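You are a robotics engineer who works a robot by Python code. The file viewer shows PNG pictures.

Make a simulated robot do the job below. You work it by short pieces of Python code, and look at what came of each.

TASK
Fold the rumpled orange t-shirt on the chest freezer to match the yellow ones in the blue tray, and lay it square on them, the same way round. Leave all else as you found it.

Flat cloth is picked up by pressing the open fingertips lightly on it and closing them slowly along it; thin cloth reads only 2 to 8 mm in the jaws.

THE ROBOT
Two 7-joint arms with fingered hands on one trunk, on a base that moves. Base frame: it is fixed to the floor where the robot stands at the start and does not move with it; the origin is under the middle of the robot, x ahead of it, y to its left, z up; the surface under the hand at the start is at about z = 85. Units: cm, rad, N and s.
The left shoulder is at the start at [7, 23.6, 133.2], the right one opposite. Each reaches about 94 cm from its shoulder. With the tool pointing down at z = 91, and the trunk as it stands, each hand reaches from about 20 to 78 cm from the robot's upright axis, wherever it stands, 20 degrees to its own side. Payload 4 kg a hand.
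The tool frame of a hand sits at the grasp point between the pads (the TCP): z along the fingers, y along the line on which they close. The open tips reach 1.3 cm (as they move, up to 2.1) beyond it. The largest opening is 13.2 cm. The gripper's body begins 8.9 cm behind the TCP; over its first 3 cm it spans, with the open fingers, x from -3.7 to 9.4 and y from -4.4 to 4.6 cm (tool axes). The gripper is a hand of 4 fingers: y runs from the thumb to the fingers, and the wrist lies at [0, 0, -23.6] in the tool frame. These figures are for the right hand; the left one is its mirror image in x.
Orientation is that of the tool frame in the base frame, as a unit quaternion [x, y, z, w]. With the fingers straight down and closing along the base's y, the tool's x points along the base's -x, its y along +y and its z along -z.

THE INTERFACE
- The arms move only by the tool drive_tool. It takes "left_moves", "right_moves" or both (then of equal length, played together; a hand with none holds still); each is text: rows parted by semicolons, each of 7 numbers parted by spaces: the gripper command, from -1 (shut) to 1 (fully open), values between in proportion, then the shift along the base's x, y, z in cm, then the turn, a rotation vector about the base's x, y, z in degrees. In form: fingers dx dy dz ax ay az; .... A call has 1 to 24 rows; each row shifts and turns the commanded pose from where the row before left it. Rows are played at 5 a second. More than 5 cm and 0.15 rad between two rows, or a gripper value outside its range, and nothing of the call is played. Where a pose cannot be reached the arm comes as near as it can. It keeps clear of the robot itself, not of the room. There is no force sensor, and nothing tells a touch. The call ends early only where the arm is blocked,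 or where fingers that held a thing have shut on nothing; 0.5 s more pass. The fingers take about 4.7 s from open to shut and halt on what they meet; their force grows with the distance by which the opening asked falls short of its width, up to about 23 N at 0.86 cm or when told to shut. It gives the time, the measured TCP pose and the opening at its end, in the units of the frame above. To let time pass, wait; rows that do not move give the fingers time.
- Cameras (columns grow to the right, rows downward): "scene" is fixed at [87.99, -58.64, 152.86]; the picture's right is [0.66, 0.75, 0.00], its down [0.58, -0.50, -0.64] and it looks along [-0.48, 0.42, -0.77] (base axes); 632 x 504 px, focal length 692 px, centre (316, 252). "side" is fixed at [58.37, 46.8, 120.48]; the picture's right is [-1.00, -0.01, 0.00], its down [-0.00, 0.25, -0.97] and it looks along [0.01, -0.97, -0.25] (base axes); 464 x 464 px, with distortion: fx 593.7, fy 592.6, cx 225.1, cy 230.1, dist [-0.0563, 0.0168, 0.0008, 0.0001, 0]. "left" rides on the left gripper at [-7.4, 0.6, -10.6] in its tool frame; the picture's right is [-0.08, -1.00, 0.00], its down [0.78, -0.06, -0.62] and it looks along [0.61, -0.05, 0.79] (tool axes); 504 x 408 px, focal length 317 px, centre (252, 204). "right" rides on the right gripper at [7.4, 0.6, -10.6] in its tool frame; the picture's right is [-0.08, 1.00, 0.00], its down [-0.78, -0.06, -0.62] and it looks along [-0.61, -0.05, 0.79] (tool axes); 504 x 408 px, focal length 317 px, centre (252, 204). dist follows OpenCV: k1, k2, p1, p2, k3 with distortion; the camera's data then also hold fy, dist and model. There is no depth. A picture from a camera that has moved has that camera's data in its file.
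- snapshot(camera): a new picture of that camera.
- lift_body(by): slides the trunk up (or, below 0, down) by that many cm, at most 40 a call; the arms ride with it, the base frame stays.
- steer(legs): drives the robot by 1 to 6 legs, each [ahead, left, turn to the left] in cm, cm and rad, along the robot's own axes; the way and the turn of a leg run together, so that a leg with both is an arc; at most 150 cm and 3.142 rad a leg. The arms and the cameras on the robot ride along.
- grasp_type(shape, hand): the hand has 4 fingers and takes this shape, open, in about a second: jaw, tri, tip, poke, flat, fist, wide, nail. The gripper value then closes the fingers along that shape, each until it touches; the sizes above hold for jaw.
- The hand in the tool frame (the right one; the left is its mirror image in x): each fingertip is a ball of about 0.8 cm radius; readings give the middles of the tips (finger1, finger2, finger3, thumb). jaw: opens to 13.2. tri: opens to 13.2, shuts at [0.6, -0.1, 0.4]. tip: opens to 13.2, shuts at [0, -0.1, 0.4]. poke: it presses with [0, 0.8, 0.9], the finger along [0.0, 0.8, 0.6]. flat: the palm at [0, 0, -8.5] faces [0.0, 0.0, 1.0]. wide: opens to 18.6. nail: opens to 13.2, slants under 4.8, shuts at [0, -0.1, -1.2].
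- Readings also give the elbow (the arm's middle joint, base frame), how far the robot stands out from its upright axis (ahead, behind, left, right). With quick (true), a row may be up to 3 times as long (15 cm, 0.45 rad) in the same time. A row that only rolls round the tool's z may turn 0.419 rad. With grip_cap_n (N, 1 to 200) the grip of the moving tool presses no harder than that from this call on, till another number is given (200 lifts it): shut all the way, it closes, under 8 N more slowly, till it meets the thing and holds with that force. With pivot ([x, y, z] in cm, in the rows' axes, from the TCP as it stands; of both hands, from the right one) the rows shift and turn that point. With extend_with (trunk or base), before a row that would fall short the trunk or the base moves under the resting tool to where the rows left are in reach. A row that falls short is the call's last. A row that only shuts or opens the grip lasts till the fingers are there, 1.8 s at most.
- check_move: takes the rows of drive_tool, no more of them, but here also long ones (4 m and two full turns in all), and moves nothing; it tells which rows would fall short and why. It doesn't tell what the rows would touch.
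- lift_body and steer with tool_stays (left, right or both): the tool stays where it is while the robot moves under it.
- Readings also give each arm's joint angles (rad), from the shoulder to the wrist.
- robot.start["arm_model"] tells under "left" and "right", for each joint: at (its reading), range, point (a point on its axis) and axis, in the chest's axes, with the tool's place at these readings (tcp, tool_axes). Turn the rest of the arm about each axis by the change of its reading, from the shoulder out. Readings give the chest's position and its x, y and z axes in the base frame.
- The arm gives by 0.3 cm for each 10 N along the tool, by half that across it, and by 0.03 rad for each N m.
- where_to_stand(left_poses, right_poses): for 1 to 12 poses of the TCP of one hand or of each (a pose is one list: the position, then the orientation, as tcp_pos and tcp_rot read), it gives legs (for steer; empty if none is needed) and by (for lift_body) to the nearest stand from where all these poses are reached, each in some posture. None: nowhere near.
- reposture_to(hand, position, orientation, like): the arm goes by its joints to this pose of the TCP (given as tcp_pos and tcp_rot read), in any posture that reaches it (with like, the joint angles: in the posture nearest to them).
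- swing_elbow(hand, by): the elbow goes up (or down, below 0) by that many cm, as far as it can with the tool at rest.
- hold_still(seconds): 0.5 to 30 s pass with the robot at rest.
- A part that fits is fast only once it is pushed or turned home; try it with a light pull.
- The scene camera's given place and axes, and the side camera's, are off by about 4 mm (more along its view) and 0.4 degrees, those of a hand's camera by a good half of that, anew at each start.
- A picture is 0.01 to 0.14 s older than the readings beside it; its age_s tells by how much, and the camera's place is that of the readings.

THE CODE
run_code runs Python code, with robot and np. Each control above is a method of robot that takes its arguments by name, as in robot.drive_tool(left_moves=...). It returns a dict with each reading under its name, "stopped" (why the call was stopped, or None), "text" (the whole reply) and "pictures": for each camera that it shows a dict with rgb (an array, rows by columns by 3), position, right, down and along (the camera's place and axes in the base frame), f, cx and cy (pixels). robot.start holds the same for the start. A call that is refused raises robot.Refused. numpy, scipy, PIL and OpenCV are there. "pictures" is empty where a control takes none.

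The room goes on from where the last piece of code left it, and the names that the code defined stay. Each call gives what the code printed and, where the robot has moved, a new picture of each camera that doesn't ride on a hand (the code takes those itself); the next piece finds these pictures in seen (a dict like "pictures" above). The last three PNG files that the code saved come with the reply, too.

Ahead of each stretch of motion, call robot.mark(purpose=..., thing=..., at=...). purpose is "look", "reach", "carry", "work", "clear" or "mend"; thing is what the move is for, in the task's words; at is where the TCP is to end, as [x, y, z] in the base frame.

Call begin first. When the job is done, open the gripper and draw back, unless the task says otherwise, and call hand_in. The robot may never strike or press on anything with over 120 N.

Request:
begin()

```text
The code runs in /workdir/runs/start0.
time_s: 0.0
left_tcp_pos: [48.72, 1.93, 102.81]
left_tcp_rot: [-0.003, 1.0, -0.002, 0.002]
left_gripper_width: 13.18
left_shape: jaw
left_fingertips: [[-2.29, 7.41, 0.55], [0.04, 7.38, 0.48], [2.31, 7.46, 0.44], [0.0, -7.59, 0.37]]
left_joint angles: [1.883, 0.222, -1.934, 1.775, -1.218, 0.232, -1.595]
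left_elbow: [40.2, 28.29, 142.82]
right_tcp_pos: [47.2, -43.51, 100.01]
right_tcp_rot: [-0.001, 1.0, 0.004, -0.003]
right_gripper_width: 13.18
right_shape: jaw
right_fingertips: [[2.24, 7.38, 0.49], [-0.08, 7.43, 0.49], [-2.29, 7.37, 0.48], [-0.02, -7.51, 0.45]]
right_joint angles: [-0.733, 2.227, 0.267, 1.873, -0.887, 0.298, 0.738]
right_elbow: [23.9, -50.6, 147.4]
trunk travel left (down, up): [-81.2, 12.8]
robot x, y, heading: [0.3, -0.26, 0.001]
stands out: [58.0, 29.0, 35.0, 59.0]
chest position: [0.48, -0.2, 133.2]
chest axes: [[1.0, 0.0, -0.0036], [0.0, 1.0, 0.0015], [0.0036, -0.0015, 1.0]]
at 0 s; pictures: scene, side
```

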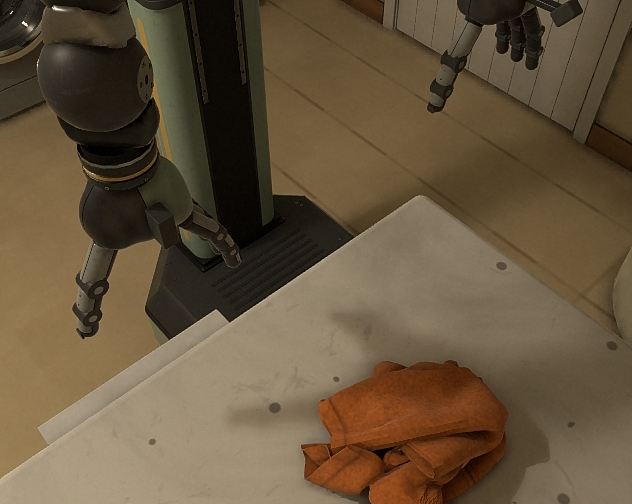

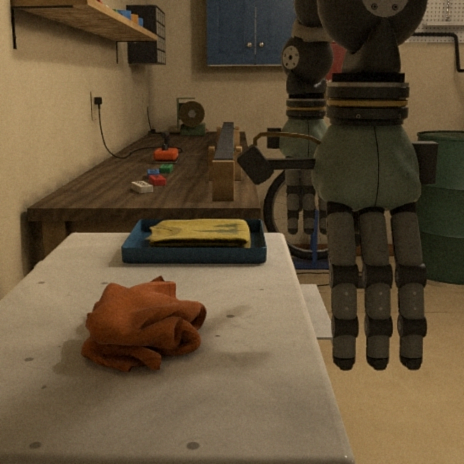

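```python
from PIL import Image
import cv2, json
print(robot.start.keys())
def save(p,name,s=1.0):
    im=Image.fromarray(p['rgb'])
    if s!=1: im=im.resize((int(im.width*s),int(im.height*s)),Image.LANCZOS)
    im.save(name)
P={}
for c in ['scene','side','left','right']:
    r=robot.snapshot(camera=c)
    P[c]=r['pictures'][c]
    print(c,{k:v for k,v in P[c].items() if k!='rgb'})
save(P['left'],'l.png',2);save(P['right'],'r.png',2);save(P['side'],'s.png',2.5)
print(robot.start['arm_model'])
```

```text
dict_keys(['stopped', 'text', 'time_s', 'left_tcp_pos', 'left_tcp_rot', 'left_gripper_width', 'left_shape', 'left_fingertips', 'left_joint angles', 'left_elbow', 'right_tcp_pos', 'right_tcp_rot', 'right_gripper_width', 'right_shape', 'right_fingertips', 'right_joint angles', 'right_elbow', 'trunk travel left (down, up)', 'robot x, y, heading', 'stands out', 'chest position', 'chest axes', 'pictures', 'arm_model'])
scene {'position': array([ 87.99, -58.64, 152.86]), 'right': array([0.6581, 0.753 , 0.    ]), 'down': array([ 0.5774, -0.5046, -0.6418]), 'along': array([-0.4833,  0.4224, -0.7669]), 'f': 692.4, 'cx': 316.0, 'cy': 252.0, 'age_s': 0.047}
side {'position': array([ 58.37,  46.8 , 120.48]), 'right': array([-0.9999, -0.0134,  0.    ]), 'down': array([-0.0033,  0.2452, -0.9695]), 'along': array([ 0.013 , -0.9694, -0.2452]), 'f': 593.7, 'cx': 225.1, 'cy': 230.1, 'fy': 592.6, 'dist': array([-0.0563,  0.0168,  0.0008,  0.0001,  0.    ]), 'model': 'radial', 'age_s': 0.029}
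left {'position': array([ 56.02,   2.61, 113.44]), 'right': array([ 0.0827, -0.9966,  0.0026]), 'down': array([-0.7873, -0.0637,  0.6132]), 'along': array([-0.611 , -0.0527, -0.7899]), 'f': 316.8, 'cx': 252.0, 'cy': 204.0, 'age_s': 0.028}
right {'position': array([ 39.84, -42.97, 110.59]), 'right': array([0.0768, 0.997 , 0.0096]), 'down': array([ 0.7884, -0.0666,  0.6116]), 'along': array([ 0.6104, -0.0395, -0.7911]), 'f': 316.8, 'cx': 252.0, 'cy': 204.0, 'age_s': 0.036}
{'left': {'at': [1.88269, 0.22218, -1.93382, 1.77552, -1.21894, 0.23283, -1.59541], 'range': [[-1.15192, 2.96706], [-0.40143, 2.56563], [-2.56563, 2.56563], [0.03491, 2.51327], [-1.46608, 1.46608], [-2.00713, 2.00713], [-3.00197, 3.00197]], 'point': [[6.52, 16.42, 0.03], [6.52, 23.75, 0.02], [16.19, 26.05, 3.17], [39.69, 28.55, 9.66], [45.85, 2.37, 1.23], [47.74, 2.37, -6.39], [47.8, 2.34, -11.89]], 'axis': [[0.0, -1.0, 0.0015], [-0.3103, 0.0014, 0.9506], [-0.9273, -0.2208, -0.3023], [0.2157, 0.3451, -0.9135], [-0.9701, -0.0308, -0.2407], [-0.03, 0.9995, -0.0069], [-0.0105, 0.0065, 0.9999]], 'slides': [False, False, False, False, False, False, False], 'tcp': [47.99, 2.22, -30.02], 'tool_axes': [[-0.9999, -0.0055, -0.0105], [-0.0054, 1.0, -0.0066], [0.0105, -0.0065, -0.9999]]}, 'right': {'at': [-0.73321, 2.22721, 0.26616, 1.87361, -0.88663, 0.29758, 0.73845], 'range': [[-1.15192, 2.96706], [-0.40143, 2.56563], [-2.56563, 2.56563], [0.03491, 2.51327], [-1.46608, 1.46608], [-2.00713, 2.00713], [-3.00197, 3.00197]], 'point': [[6.52, -16.03, 0.08], [6.52, -23.35, 0.09], [10.76, -31.6, 4.84], [23.35, -50.35, 14.39], [44.92, -41.68, -1.56], [46.47, -43.35, -9.07], [46.47, -43.32, -14.57]], 'axis': [[0.0, -1.0, 0.0015], [-0.7454, 0.001, 0.6666], [0.4068, -0.7916, 0.456], [0.3135, 0.5898, 0.7442], [0.6441, -0.7079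, 0.2898], [0.7388, 0.6739, 0.0039], [0.0004, 0.0053, -1.0]], 'slides': [False, False, False, False, False, False, False], 'tcp': [46.48, -43.22, -32.7], 'tool_axes': [[-1.0, -0.0009, -0.0004], [-0.0009, 1.0, 0.0053], [0.0004, 0.0053, -1.0]]}}
at 0 s; pictures: l.png, r.png, s.png
```

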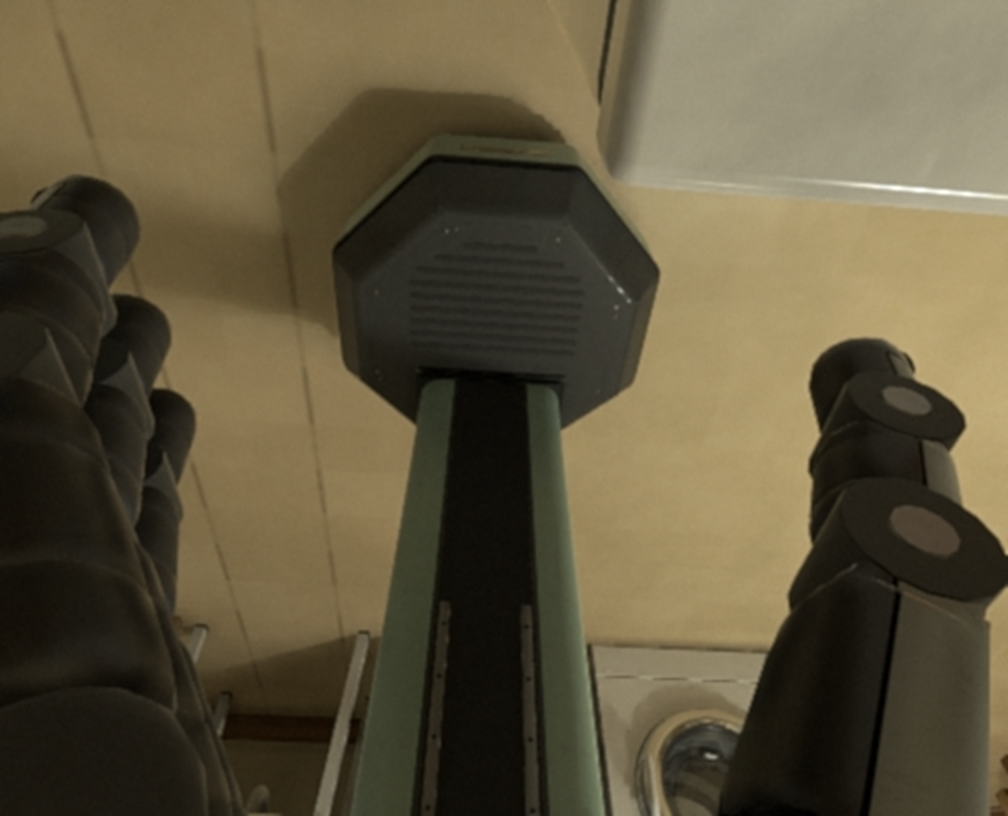

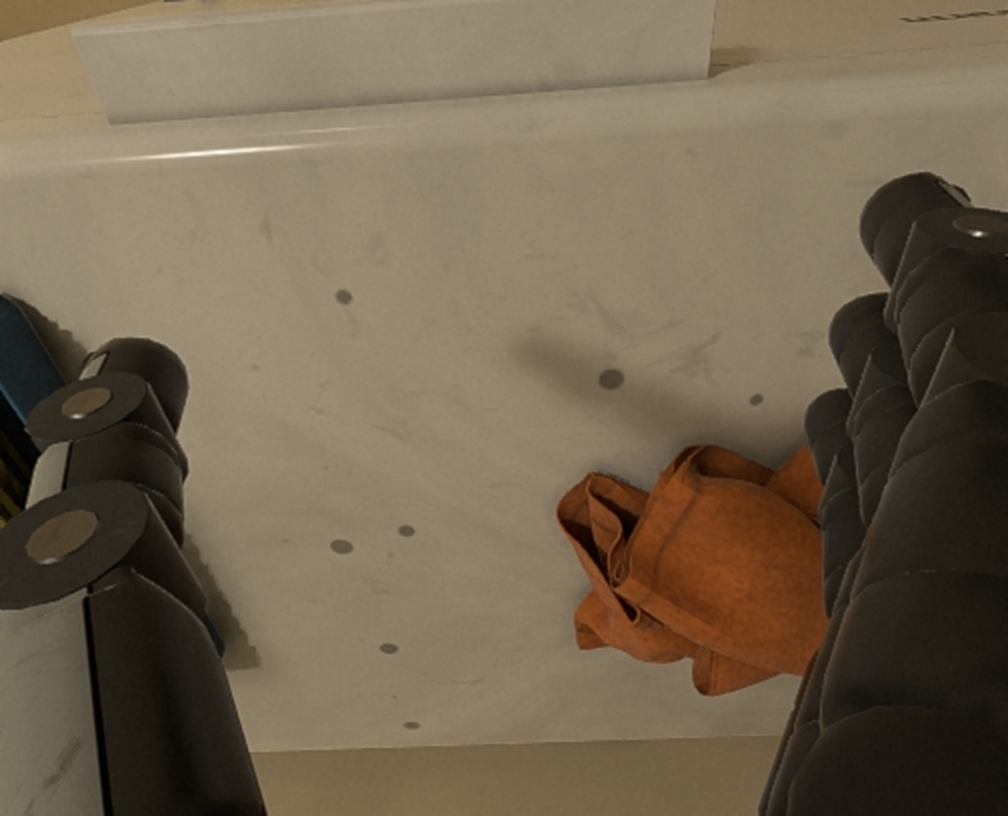

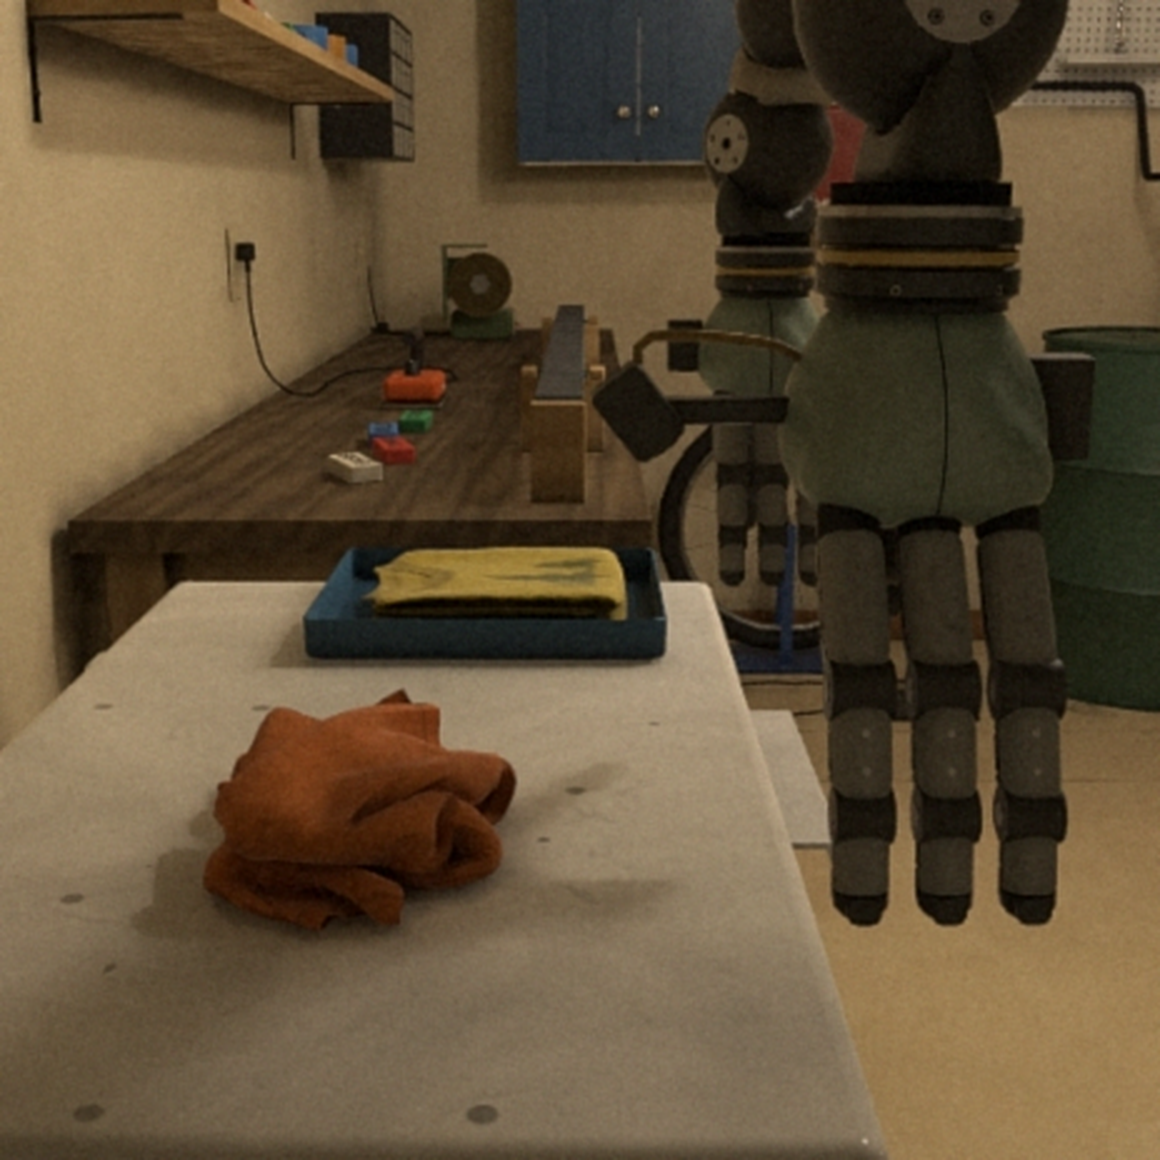

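```python
from scipy.spatial.transform import Rotation as Rot
def ray(p,u,v):
    fy=p.get('fy',p['f'])
    if 'dist' in p:
        K=np.array([[p['f'],0,p['cx']],[0,fy,p['cy']],[0,0,1.]])
        x,y=cv2.undistortPoints(np.array([[[u,v]]],float),K,np.array(p['dist']))[0,0]
    else:
        x=(u-p['cx'])/p['f'];y=(v-p['cy'])/fy
    d=np.array(p['along'])+x*np.array(p['right'])+y*np.array(p['down'])
    return d/np.linalg.norm(d)
def bp(p,u,v,z=85):
    d=ray(p,u,v);o=np.array(p['position']);return o+d*(z-o[2])/d[2]
def proj(p,X):
    X=np.atleast_2d(np.array(X,float))-np.array(p['position'])
    a=X@np.array(p['along']);x=X@np.array(p['right'])/a;y=X@np.array(p['down'])/a
    if 'dist' in p:
        k1,k2,p1,p2,k3=p['dist'];r2=x*x+y*y;s=1+k1*r2+k2*r2**2+k3*r2**3
        x,y=x*s+2*p1*x*y+p2*(r2+2*x*x),y*s+p1*(r2+2*y*y)+2*p2*x*y
    return np.stack([p['cx']+p['f']*x,p['cy']+p.get('fy',p['f'])*y],1)
def tri(obs):
    A=np.zeros((3,3));b=np.zeros(3)
    for p,u,v in obs:
        d=ray(p,u,v);M=np.eye(3)-np.outer(d,d);A+=M;b+=M@np.array(p['position'])
    X=np.linalg.solve(A,b)
    return X,[round(float(np.linalg.norm(np.cross(X-np.array(p['position']),ray(p,u,v)))),2) for p,u,v in obs]
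np.set_printoptions(precision=2,suppress=True,linewidth=160)
sc,sd,R_,L_=P['scene'],P['side'],P['right'],P['left']
print('spots',tri([(sc,274.5,407.5),(R_,305.5,189.5),(sd,230.4,316.2)]),tri([(sc,336,379),(R_,378,199.7),(sd,217.6,336)]),tri([(sc,152,441.7),(R_,172,148.5),(sd,261.6,289.6)]))
print(tri([(sc,501,265.7),(sd,193,445.6)]),tri([(sc,611.7,345.6),(sd,35.6,445)]))
print('corner',bp(sc,420,195),bp(sc,0,478),bp(sc,632,345))
for u,v in [(180,583),(708,584),(885,1158),(0,745),(305,655),(665,657)]: print(bp(sd,u/2.5,v/2.5))
print(bp(R_,250,372),bp(R_,130,376))
def ortho(p,x0,x1,y0,y1,z=85,s=10,name=None,grid=True):
    # up = +x, left = +y
    xs=np.arange(x1,x0,-1/s);ys=np.arange(y1,y0,-1/s)
    Y,X=np.meshgrid(ys,xs)
    pts=np.stack([X.ravel(),Y.ravel(),np.full(X.size,z)],1)
    uv=proj(p,pts).astype(np.float32)
    ok=((pts-np.array(p['position']))@np.array(p['along']))>1
    uv[~ok]=-10
    im=cv2.remap(p['rgb'],uv[:,0].reshape(X.shape),uv[:,1].reshape(X.shape),cv2.INTER_CUBIC)
    im=np.ascontiguousarray(im)
    if grid:
        ov=im.copy()
        for x in range(int(np.ceil(x0/5))*5,int(x1)+1,5):
            r=int((x1-x)*s);cv2.line(ov,(0,r),(im.shape[1],r),(0,255,255),1);cv2.putText(im,str(x),(2,r-2),0,0.45,(255,255,255),1);cv2.putText(ov,str(x),(2,r-2),0,0.45,(255,255,255),1)
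        for y in range(int(np.ceil(y0/5))*5,int(y1)+1,5):
            c=int((y1-y)*s);cv2.line(ov,(c,0),(c,im.shape[0]),(0,255,255),1);cv2.putText(im,str(y),(c+2,12),0,0.45,(255,255,255),1);cv2.putText(ov,str(y),(c+2,12),0,0.45,(255,255,255),1)
        im=cv2.addWeighted(im,0.8,ov,0.2,0)
    if name: Image.fromarray(im).save(name)
    return im
def crop(p,u0,v0,u1,v1,s,name,gain=1.0):
    im=Image.fromarray(np.clip(p['rgb'][v0:v1,u0:u1]*float(gain),0,255).astype(np.uint8));im=im.resize((int(im.width*s),int(im.height*s)),Image.LANCZOS);im.save(name)
ortho(sc,30,105,-100,15,name='a.png',s=10)
crop(sd,110,200,280,280,7,'b.png',1.5)
crop(sc,285,345,530,504,5,'c.png',1.5)
```

```text
spots (array([ 58.58, -38.9 ,  84.87]), [0.08, 0.23, 0.2]) (array([ 60.39, -31.52,  84.9 ]), [0.11, 0.21, 0.16]) (array([ 53.15, -51.05,  84.81]), [0.12, 0.31, 0.27])
(array([62.25, -5.21, 84.98]), [0.04, 0.04]) (array([78.13, -4.9 , 84.98]), [0.02, 0.02])
corner [46.94 -3.8  85.  ] [ 46.62 -64.61  85.  ] [79.61 -3.1  85.  ]
[ 96.91 -89.97  85.  ]
[ 46.36 -90.25  85.  ]
[46.68 -2.45 85.  ]
[ 97.61 -46.19  85.  ]
[ 80.65 -66.97  85.  ]
[ 51.71 -66.85  85.  ]
[ 96.19 -47.42  85.  ] [ 95.63 -68.39  85.  ]
at 0 s; pictures: a.png, b.png, c.png
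```

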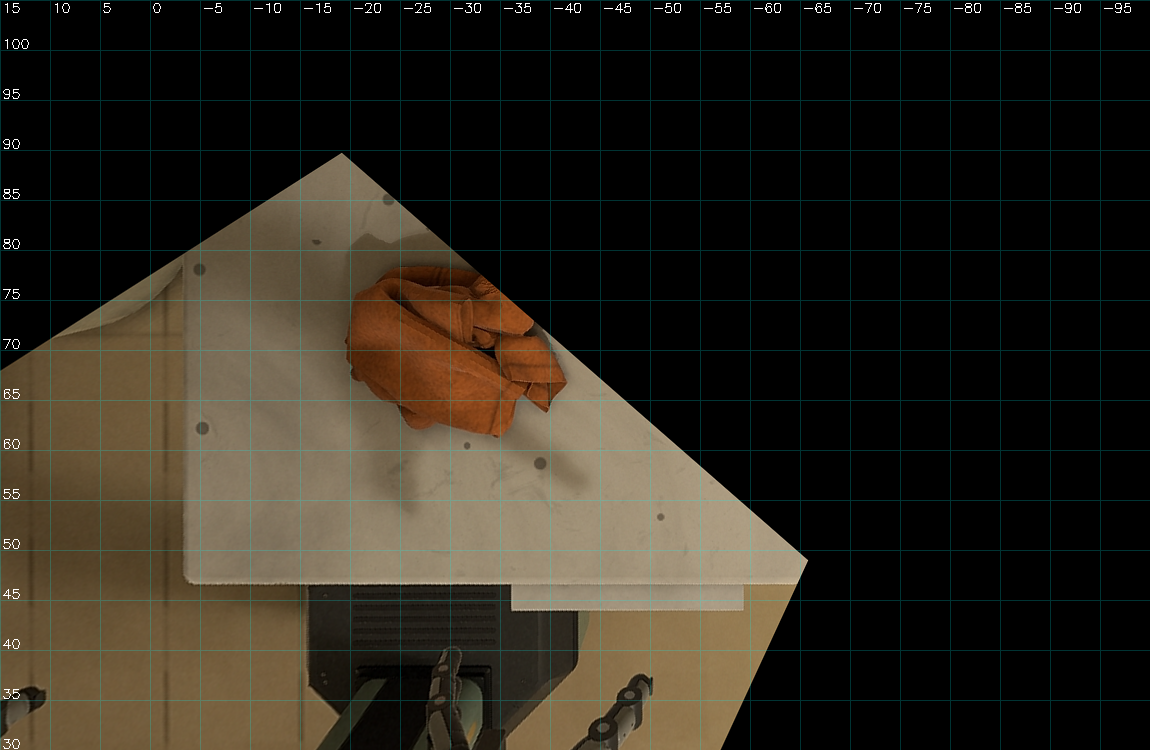

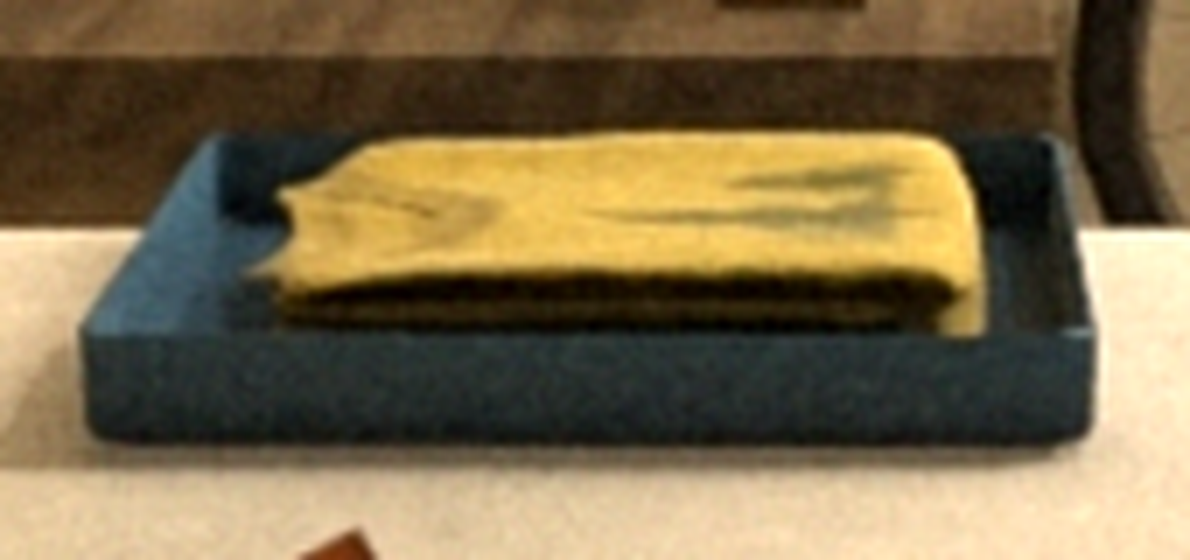

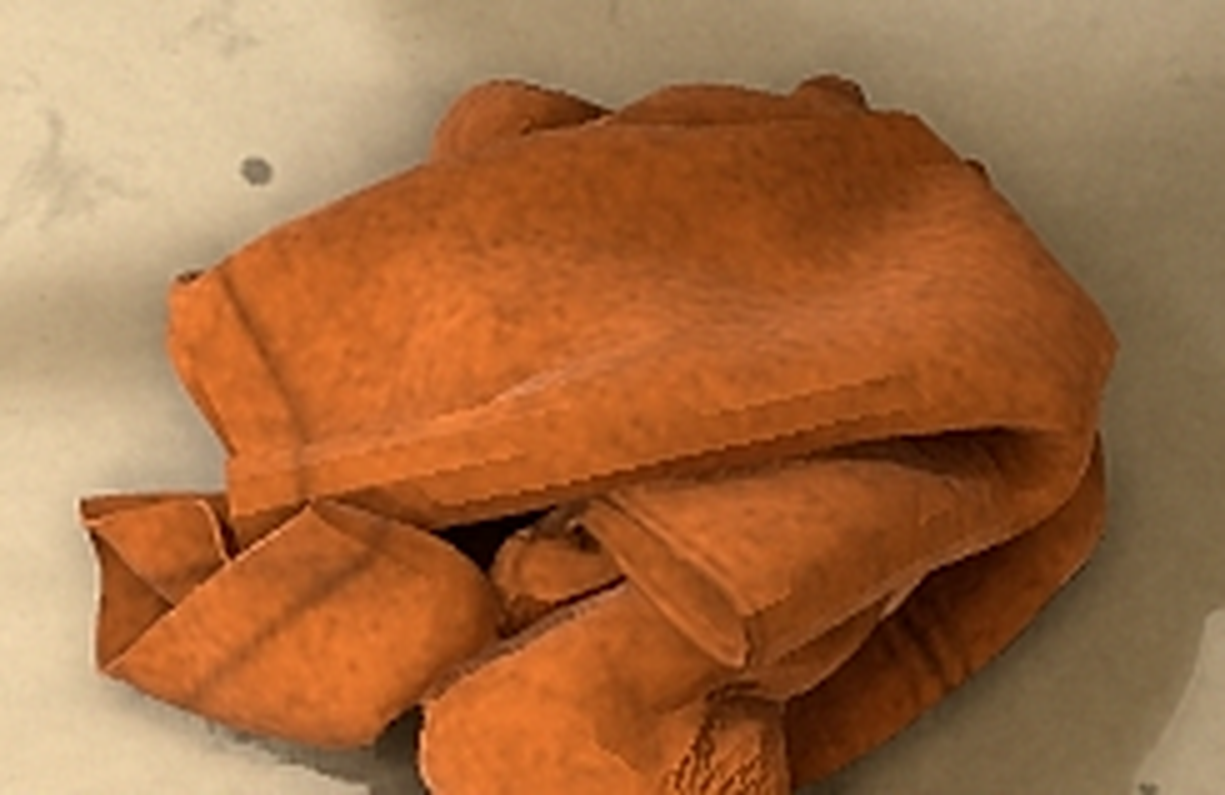

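```python
for z in [0,10,15,20,25]:
    print(z,bp(L_,220,68,z),bp(L_,285,72,z),bp(L_,166,124,z),bp(L_,329,135,z), bp(sc,146,308,z))
print(bp(L_,300,50,0),bp(L_,305,5,0))
print(tri([(sc,218,310),(R_,355,39),(sd,332,338.5)]))
print(robot.check_move(left_moves="1 0 10 8 0 0 90")['text'])
q=[0.7071,-0.7071,0,0]
print(Rot.from_quat(q).as_matrix())
```

```text
0 [25.72 10.72  0.  ] [ 26.24 -11.5    0.  ] [ 3.87 30.68  0.  ] [  4.46 -31.94   0.  ] [-23.68 -21.92   0.  ]
10 [28.39 10.01 10.  ] [ 28.87 -10.25  10.  ] [ 8.47 28.2  10.  ] [  9.01 -28.89  10.  ] [-16.38 -24.32  10.  ]
15 [29.73  9.65 15.  ] [30.18 -9.63 15.  ] [10.77 26.97 15.  ] [ 11.28 -27.37  15.  ] [-12.72 -25.52  15.  ]
20 [31.06  9.29 20.  ] [31.49 -9.01 20.  ] [13.06 25.73 20.  ] [ 13.55 -25.85  20.  ] [ -9.07 -26.72  20.  ]
25 [32.4   8.93 25.  ] [32.8  -8.39 25.  ] [15.36 24.49 25.  ] [ 15.82 -24.33  25.  ] [ -5.42 -27.92  25.  ]
[ 33.52 -15.41   0.  ] [ 46.11 -14.72   0.  ]
(array([ 44.13, -35.29,  83.63]), [0.68, 1.17, 0.83])
every row is in reach
left fingertips at the last pose, as now bent (base frame): [[41.2, 14.3, 110.4], [41.2, 12.0, 110.4], [41.2, 9.7, 110.3], [56.2, 12.1, 110.5]]
[[ 0. -1.  0.]
 [-1.  0. -0.]
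 [ 0.  0. -1.]]
at 0 s; pictures: scene, side
```

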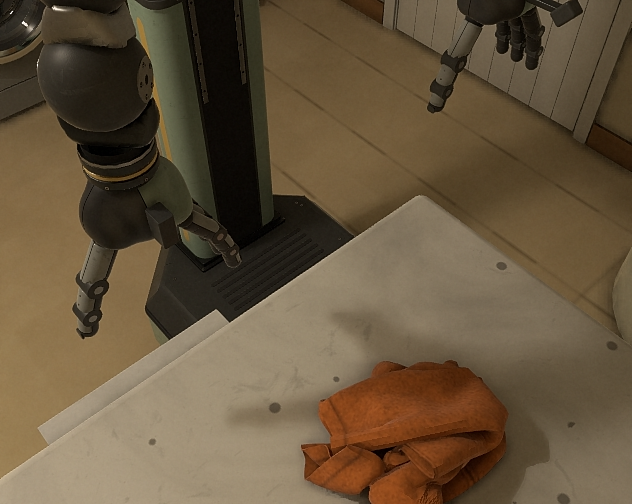

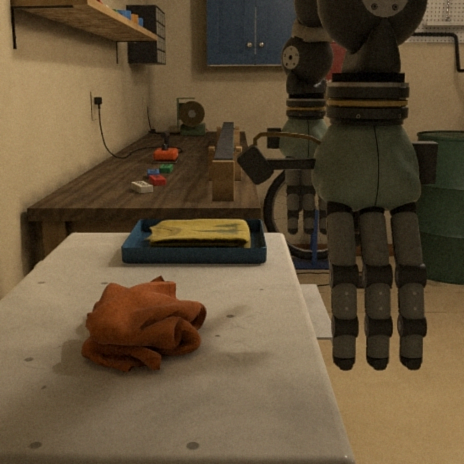

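```python
robot.mark(purpose="reach",thing="orange t-shirt",at=[58.7,-32,102.8])
r=robot.steer(legs=[[10,-34,0]])
print(r['text'])
def snap(c): return robot.snapshot(camera=c)['pictures'][c]
Y0=snap('right');save(Y0,'r.png',2.4)
ortho(Y0,48,86,-92,-62,z=89,s=25,name='a.png')
```

```text
time_s: 2.5
left_tcp_pos: [58.56, -31.81, 102.88]
left_tcp_rot: [-0.002, 1.0, -0.003, 0.002]
left_gripper_width: 13.18
left_shape: jaw
left_fingertips: [[-2.29, 7.41, 0.55], [0.04, 7.38, 0.48], [2.31, 7.46, 0.44], [0.0, -7.59, 0.37]]
left_joint angles: [1.883, 0.223, -1.934, 1.775, -1.22, 0.234, -1.597]
left_elbow: [50.1, -5.48, 142.81]
right_tcp_pos: [56.9, -77.23, 100.15]
right_tcp_rot: [0.0, 1.0, 0.003, -0.003]
right_gripper_width: 13.18
right_shape: jaw
right_fingertips: [[2.24, 7.38, 0.49], [-0.08, 7.43, 0.49], [-2.29, 7.37, 0.48], [-0.02, -7.51, 0.45]]
right_joint angles: [-0.731, 2.227, 0.267, 1.876, -0.888, 0.298, 0.74]
right_elbow: [33.71, -84.39, 147.5]
trunk travel left (down, up): [-81.2, 12.8]
robot x, y, heading: [10.01, -33.83, -0.005]
stands out: [58.0, 29.0, 35.0, 59.0]
chest position: [10.26, -33.83, 133.2]
chest axes: [[1.0, -0.0019, -0.003], [0.0019, 1.0, -0.0001], [0.003, 0.0001, 1.0]]
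at 3 s; pictures: scene, side, r.png, a.png
```

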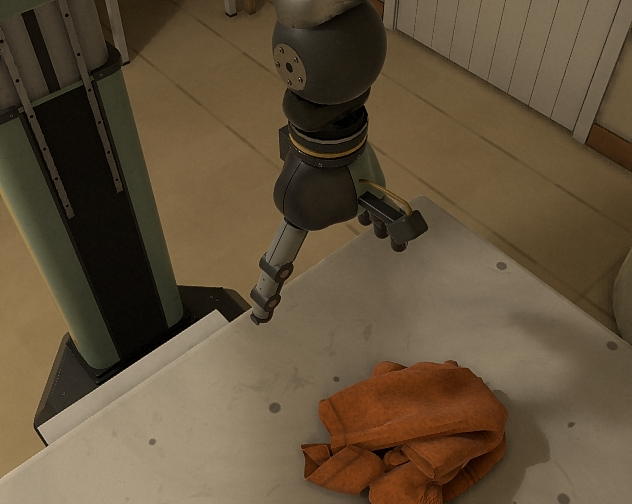

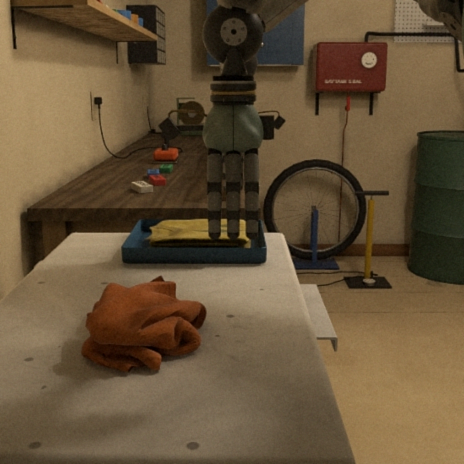

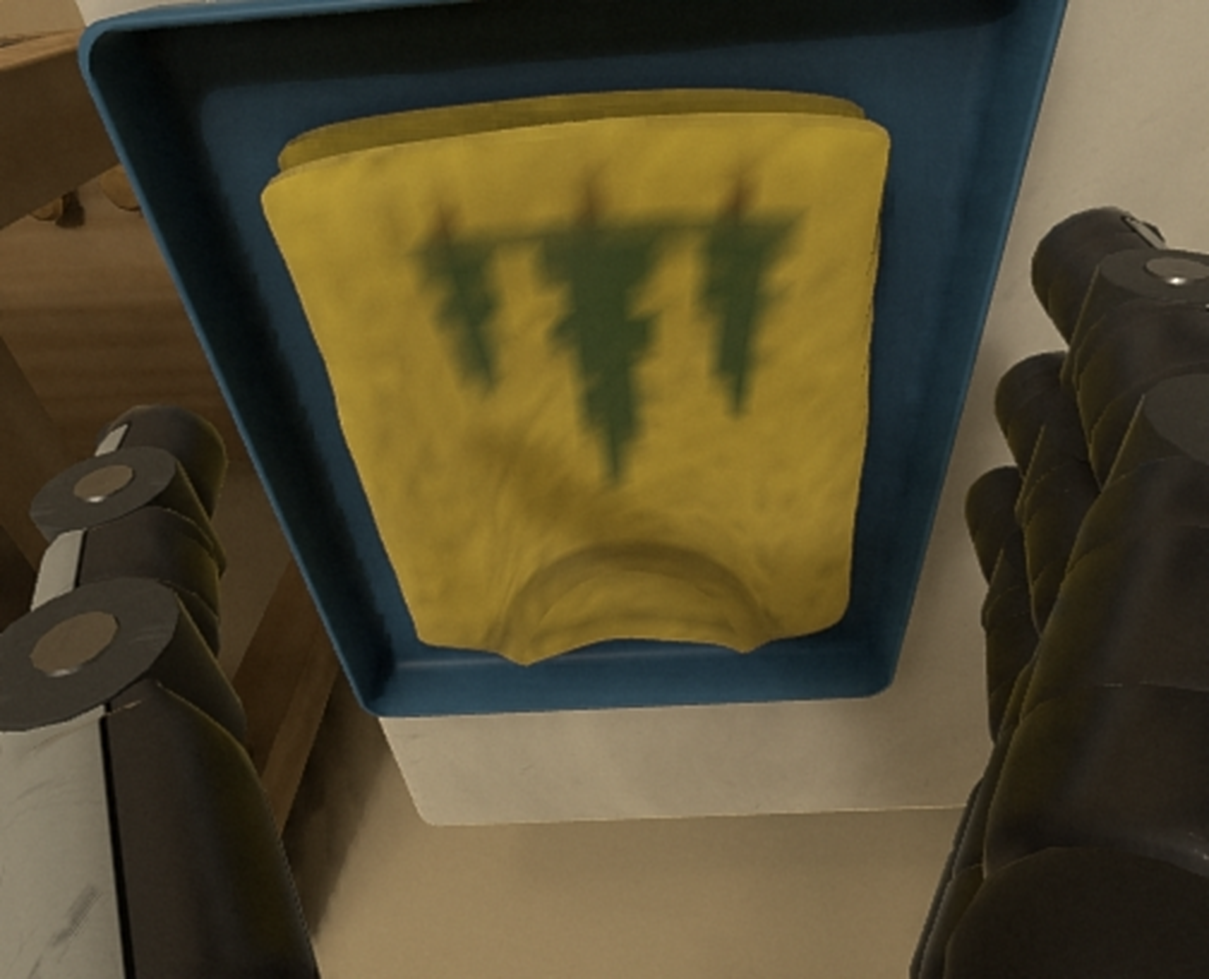

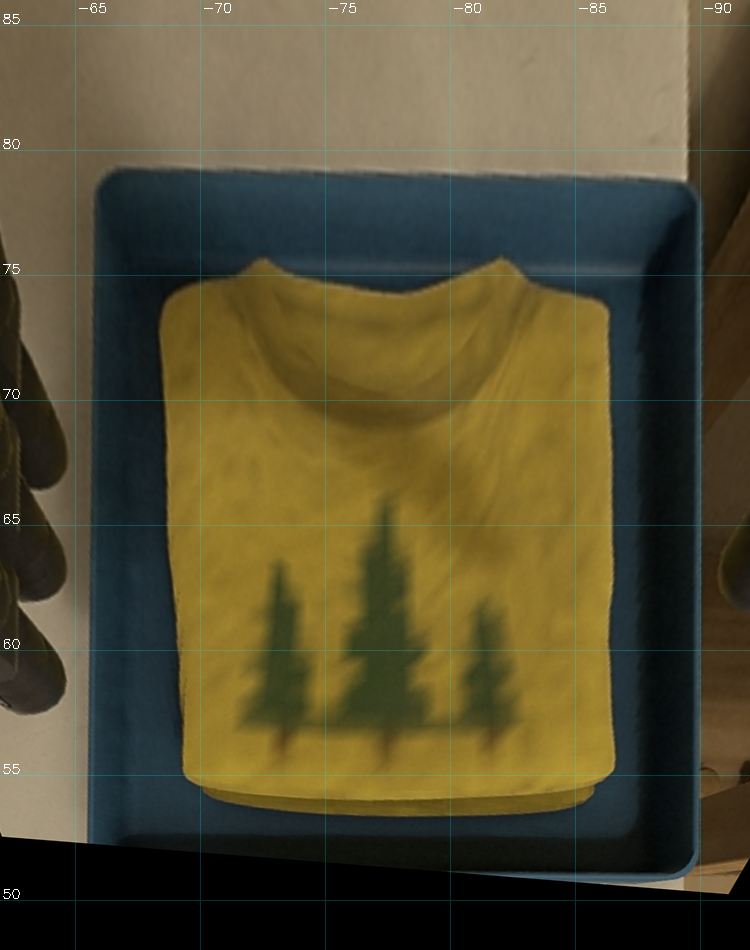

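```python
print(tri([(Y0,525/2.4,664/2.4),(sd,110+280/7-.5,200+190/7-.5)]))
print(tri([(Y0,747/2.4,652/2.4),(sd,110+245/7-.5,200+272/7-.5)]))
print('tray',tri([(Y0,890/2.4,690/2.4),(sd,110+85/7-.5,200+330/7-.5)]),tri([(Y0,368/2.4,712/2.4),(sd,110+215/7-.5,200+135/7-.5)]),tri([(Y0,88/2.4,30/2.4),(sd,110+1050/7-.5,200+135/7-.5)]))
print('tree tip',tri([(Y0,615/2.4,485/2.4),(sd,110+585/7-.5,200+215/7-.5)]))
# average several side pictures to cut noise
ims=[snap('side')['rgb'].astype(float) for i in range(8)]
sd2=dict(sd);sd2['rgb']=np.mean(ims,0)
crop(sd2,135,210,265,260,9,'b.png',1.8)
crop(R_,260,210,430,360,6,'c.png',1.5)
crop(sd2,70,265,220,385,7,'a.png',1.8)
```

```text
(array([ 76.9 , -82.3 ,  88.34]), [0.29, 0.29])
(array([ 76.65, -72.23,  88.42]), [0.16, 0.16])
tray (array([ 80.11, -65.4 ,  88.45]), [0.27, 0.27]) (array([ 80.22, -90.56,  88.12]), [0.4, 0.4]) (array([ 51.58, -89.55,  88.71]), [0.52, 0.52])
tree tip (array([ 66.7 , -77.47,  88.79]), [0.33, 0.33])
at 3 s; pictures: b.png, c.png, a.png
```

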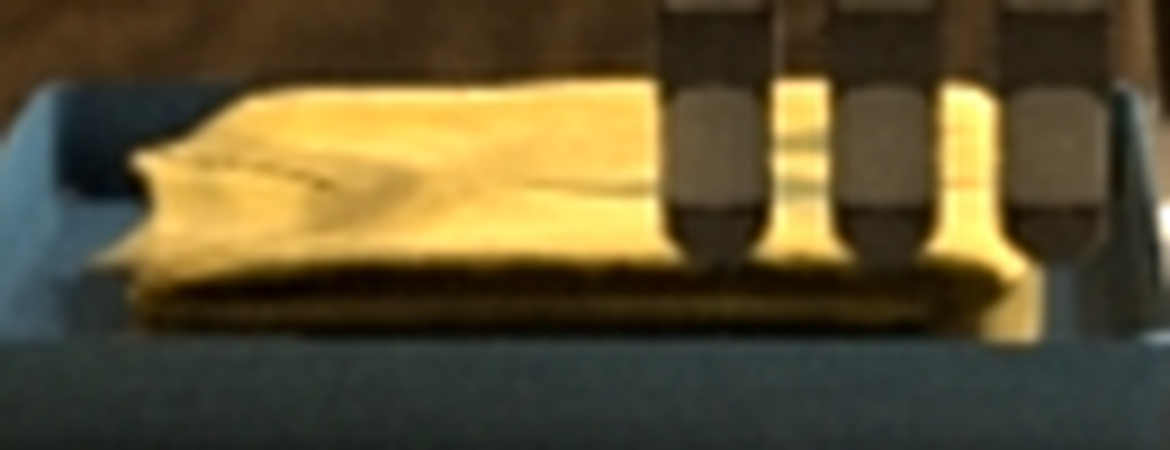

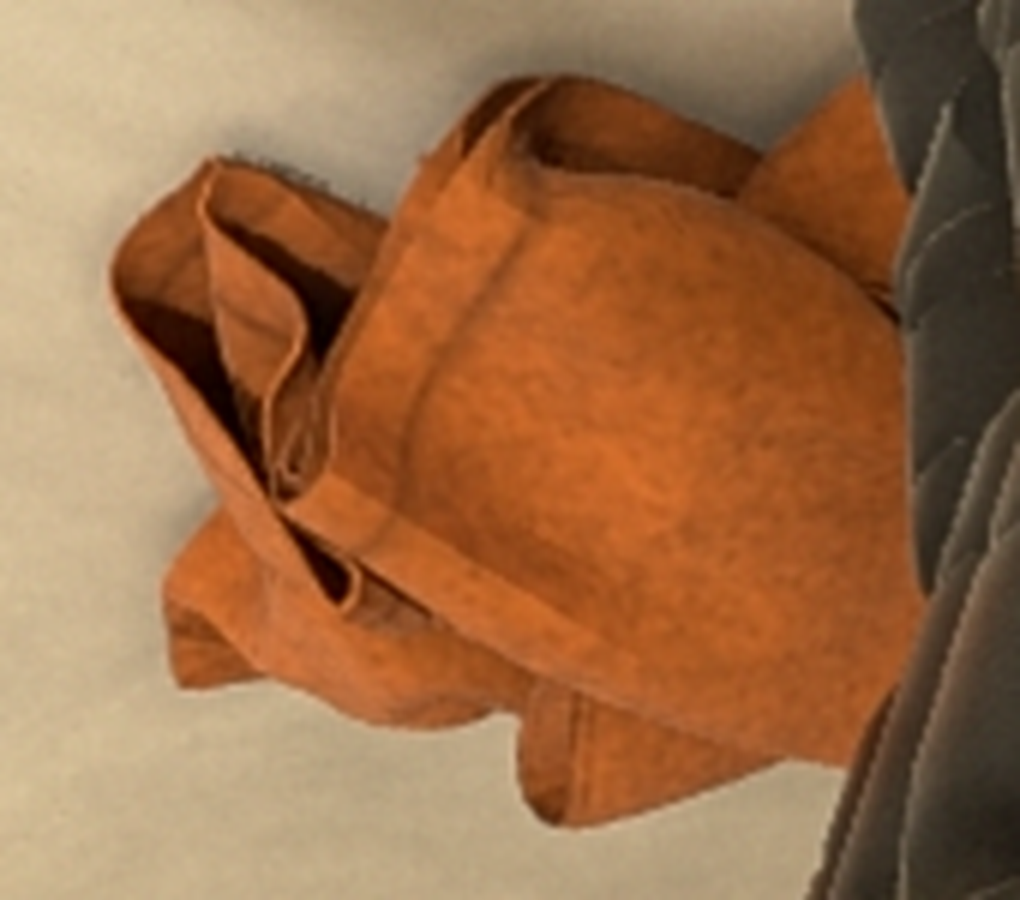

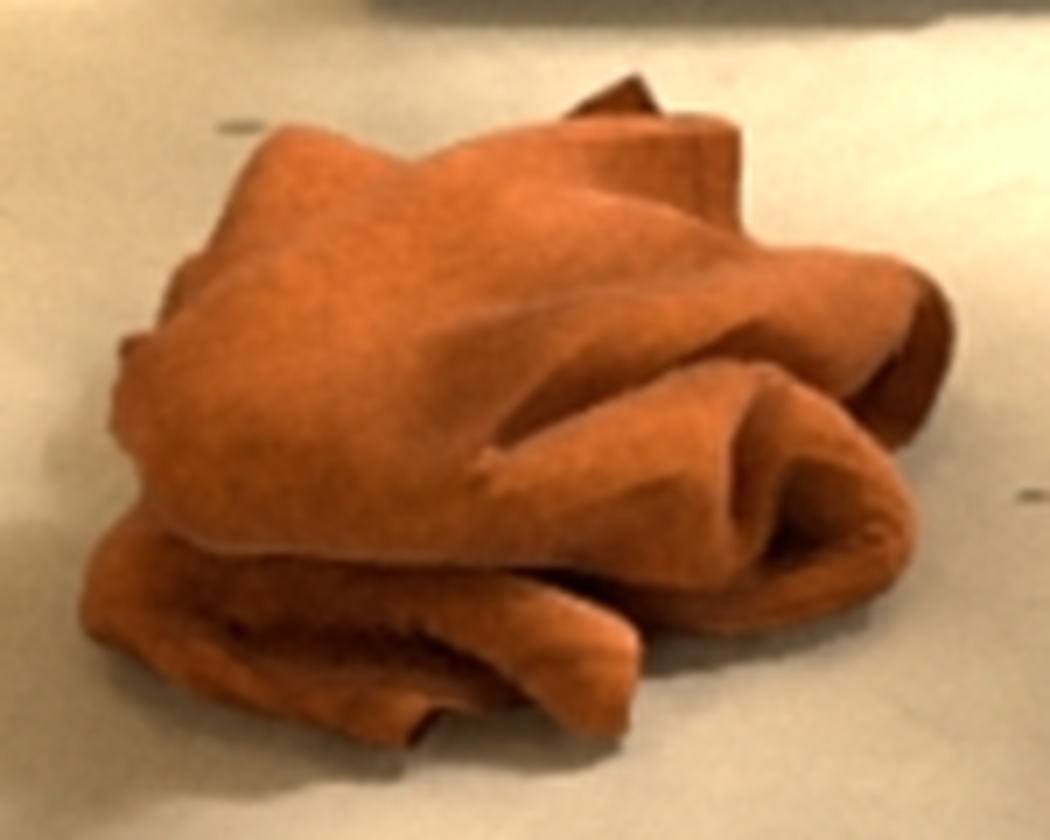

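```python
from scipy.spatial.transform import Slerp
from scipy.interpolate import PchipInterpolator
S={'last':r}
G={'left':1.0,'right':1.0}
def cur(h):
    r=S['last'];return np.array(r[h+'_tcp_pos'],float),Rot.from_quat(r[h+'_tcp_rot'])
DOWN=Rot.from_quat([0,1,0,0])
def ori(yaw=90,tx=0,ty=0):
    # yaw about base z from the start orientation, then lean about base x and y (deg)
    return Rot.from_rotvec(np.radians([tx,ty,0]))*Rot.from_euler('z',yaw,degrees=True)*DOWN
def gw(w): return float(np.clip(w/13.2*2-1,-1,1))
def sample(h,wps,ns,smooth=True):
    p,R=cur(h);g=G[h]
    ps=[p];Rs=[R];gs=[g]
    for w in wps:
        ps.append(ps[-1] if w[0] is None else np.array(w[0],float));Rs.append(Rs[-1] if w[1] is None else w[1]);gs.append(gs[-1] if w[2] is None else w[2])
    T=np.concatenate([[0],np.cumsum(ns)]);t=np.arange(T[-1]+1)
    if smooth and len(T)>2: pp=PchipInterpolator(T,np.array(ps))(t)
    else: pp=np.stack([np.interp(t,T,np.array(ps)[:,i]) for i in range(3)],1)
    RR=Slerp(T,Rot.concatenate(Rs))(t)
    gg=[gs[np.searchsorted(T,k)] for k in t]
    return pp,RR,gg
def rows(pp,RR,gg):
    out=[]
    for i in range(1,len(pp)):
        d=pp[i]-pp[i-1];a=np.degrees((RR[i]*RR[i-1].inv()).as_rotvec())
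        out.append([gg[i],*d,*a])
    return np.array(out)
def txt(a): return '; '.join(' '.join('%.3f'%v for v in x) for x in a)
def show(r):
    for h in ['left','right']:
        print(h,r[h+'_tcp_pos'],r[h+'_tcp_rot'],'w',r[h+'_gripper_width'],'j',r[h+'_joint angles'],'el',r[h+'_elbow'])
    print('stopped',r['stopped'],'t',r['time_s'],'chest',r['chest position'])
def go(left=None,right=None,ns=None,smooth=True,check=False,quiet=False,step=4.0,**kw):
    W={h:w for h,w in (('left',left),('right',right)) if w is not None}
    if ns is None:
        ns=[]
        k=len(next(iter(W.values())))
        st={h:cur(h) for h in W}
        for i in range(k):
            n=1
            for h,w in W.items():
                p,R=st[h];p2=p if w[i][0] is None else np.array(w[i][0],float);R2=R if w[i][1] is None else w[i][1]
                n=max(n,int(np.ceil(np.linalg.norm(p2-p)/step)),int(np.ceil((R2*R.inv()).magnitude()/0.14)));st[h]=(p2,R2)
            ns.append(n)
    A={h:rows(*sample(h,w,ns,smooth)) for h,w in W.items()}
    N=sum(ns)
    lim=(15,0.45) if kw.get('quick') else (5,0.15)
    for h,a in A.items():
        m1=np.linalg.norm(a[:,1:4],axis=1).max();m2=np.radians(np.linalg.norm(a[:,4:],axis=1).max())
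        if not check: assert m1<=lim[0] and m2<=lim[1],(h,m1,m2)
    if check:
        if N>24:
            k=int(np.ceil(N/24));B={}
            for h,w in W.items():
                pp,RR,gg=sample(h,w,ns,smooth);idx=list(range(0,N,k))+[N]
                B[h]=rows(pp[idx],RR[idx],[gg[i] for i in idx])
            A=B
        print(N,robot.check_move(**{h+'_moves':txt(a) for h,a in A.items()})['text']);return
    nch=int(np.ceil(N/24));edges=np.linspace(0,N,nch+1).round().astype(int)
    for a0,a1 in zip(edges[:-1],edges[1:]):
        r=robot.drive_tool(**{h+'_moves':txt(a[a0:a1]) for h,a in A.items()},**kw)
        S['last']=r
        for h,a in A.items(): G[h]=float(a[a1-1,0])
        if r['stopped']: break
    if not quiet or r['stopped']: show(r)
    return r
a=dict(left=[([68,-19,106],ori(90),1)],right=[([68,-47,104],ori(90),1)])
go(**a,check=True)
robot.mark(purpose="reach",thing="orange t-shirt",at=[68,-47,104])
go(**a)
L1=snap('left');R1=snap('right');save(L1,'l.png',2.4);save(R1,'r.png',2.4)
```

```text
12 right hand would fall short: row 9, 10, 11, 12 (row 9: joint 1, 2 at its end (1 is at the shoulder); short by 0.9 cm and 0.035 rad; another posture of the arm reaches the last pose; with extend_with the robot looks for a place from which the rows are in reach)
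left fingertips at the last pose, as now bent (base frame): [[60.6, -16.7, 105.6], [60.6, -19.0, 105.6], [60.6, -21.3, 105.6], [75.6, -19.0, 105.6]]
right fingertips at the last pose, as now bent (base frame): [[60.5, -49.4, 103.5], [60.5, -47.1, 103.5], [60.5, -44.8, 103.5], [75.4, -47.1, 103.6]]
left [65.65, -22.24, 105.2] [-0.556, 0.831, 0.001, 0.0] w 13.18 j [1.93, 0.387, -2.004, 1.634, -1.26, 0.311, -0.738] el [48.51, 0.1, 143.71]
right [64.77, -55.41, 102.98] [-0.539, 0.842, 0.003, -0.001] w 13.18 j [-1.152, 2.552, 0.979, 1.733, -1.169, 0.288, -0.042] el [45.2, -74.59, 144.0]
stopped None t 5.6 chest [10.41, -33.92, 133.25]
at 6 s; pictures: scene, side, l.png, r.png
```

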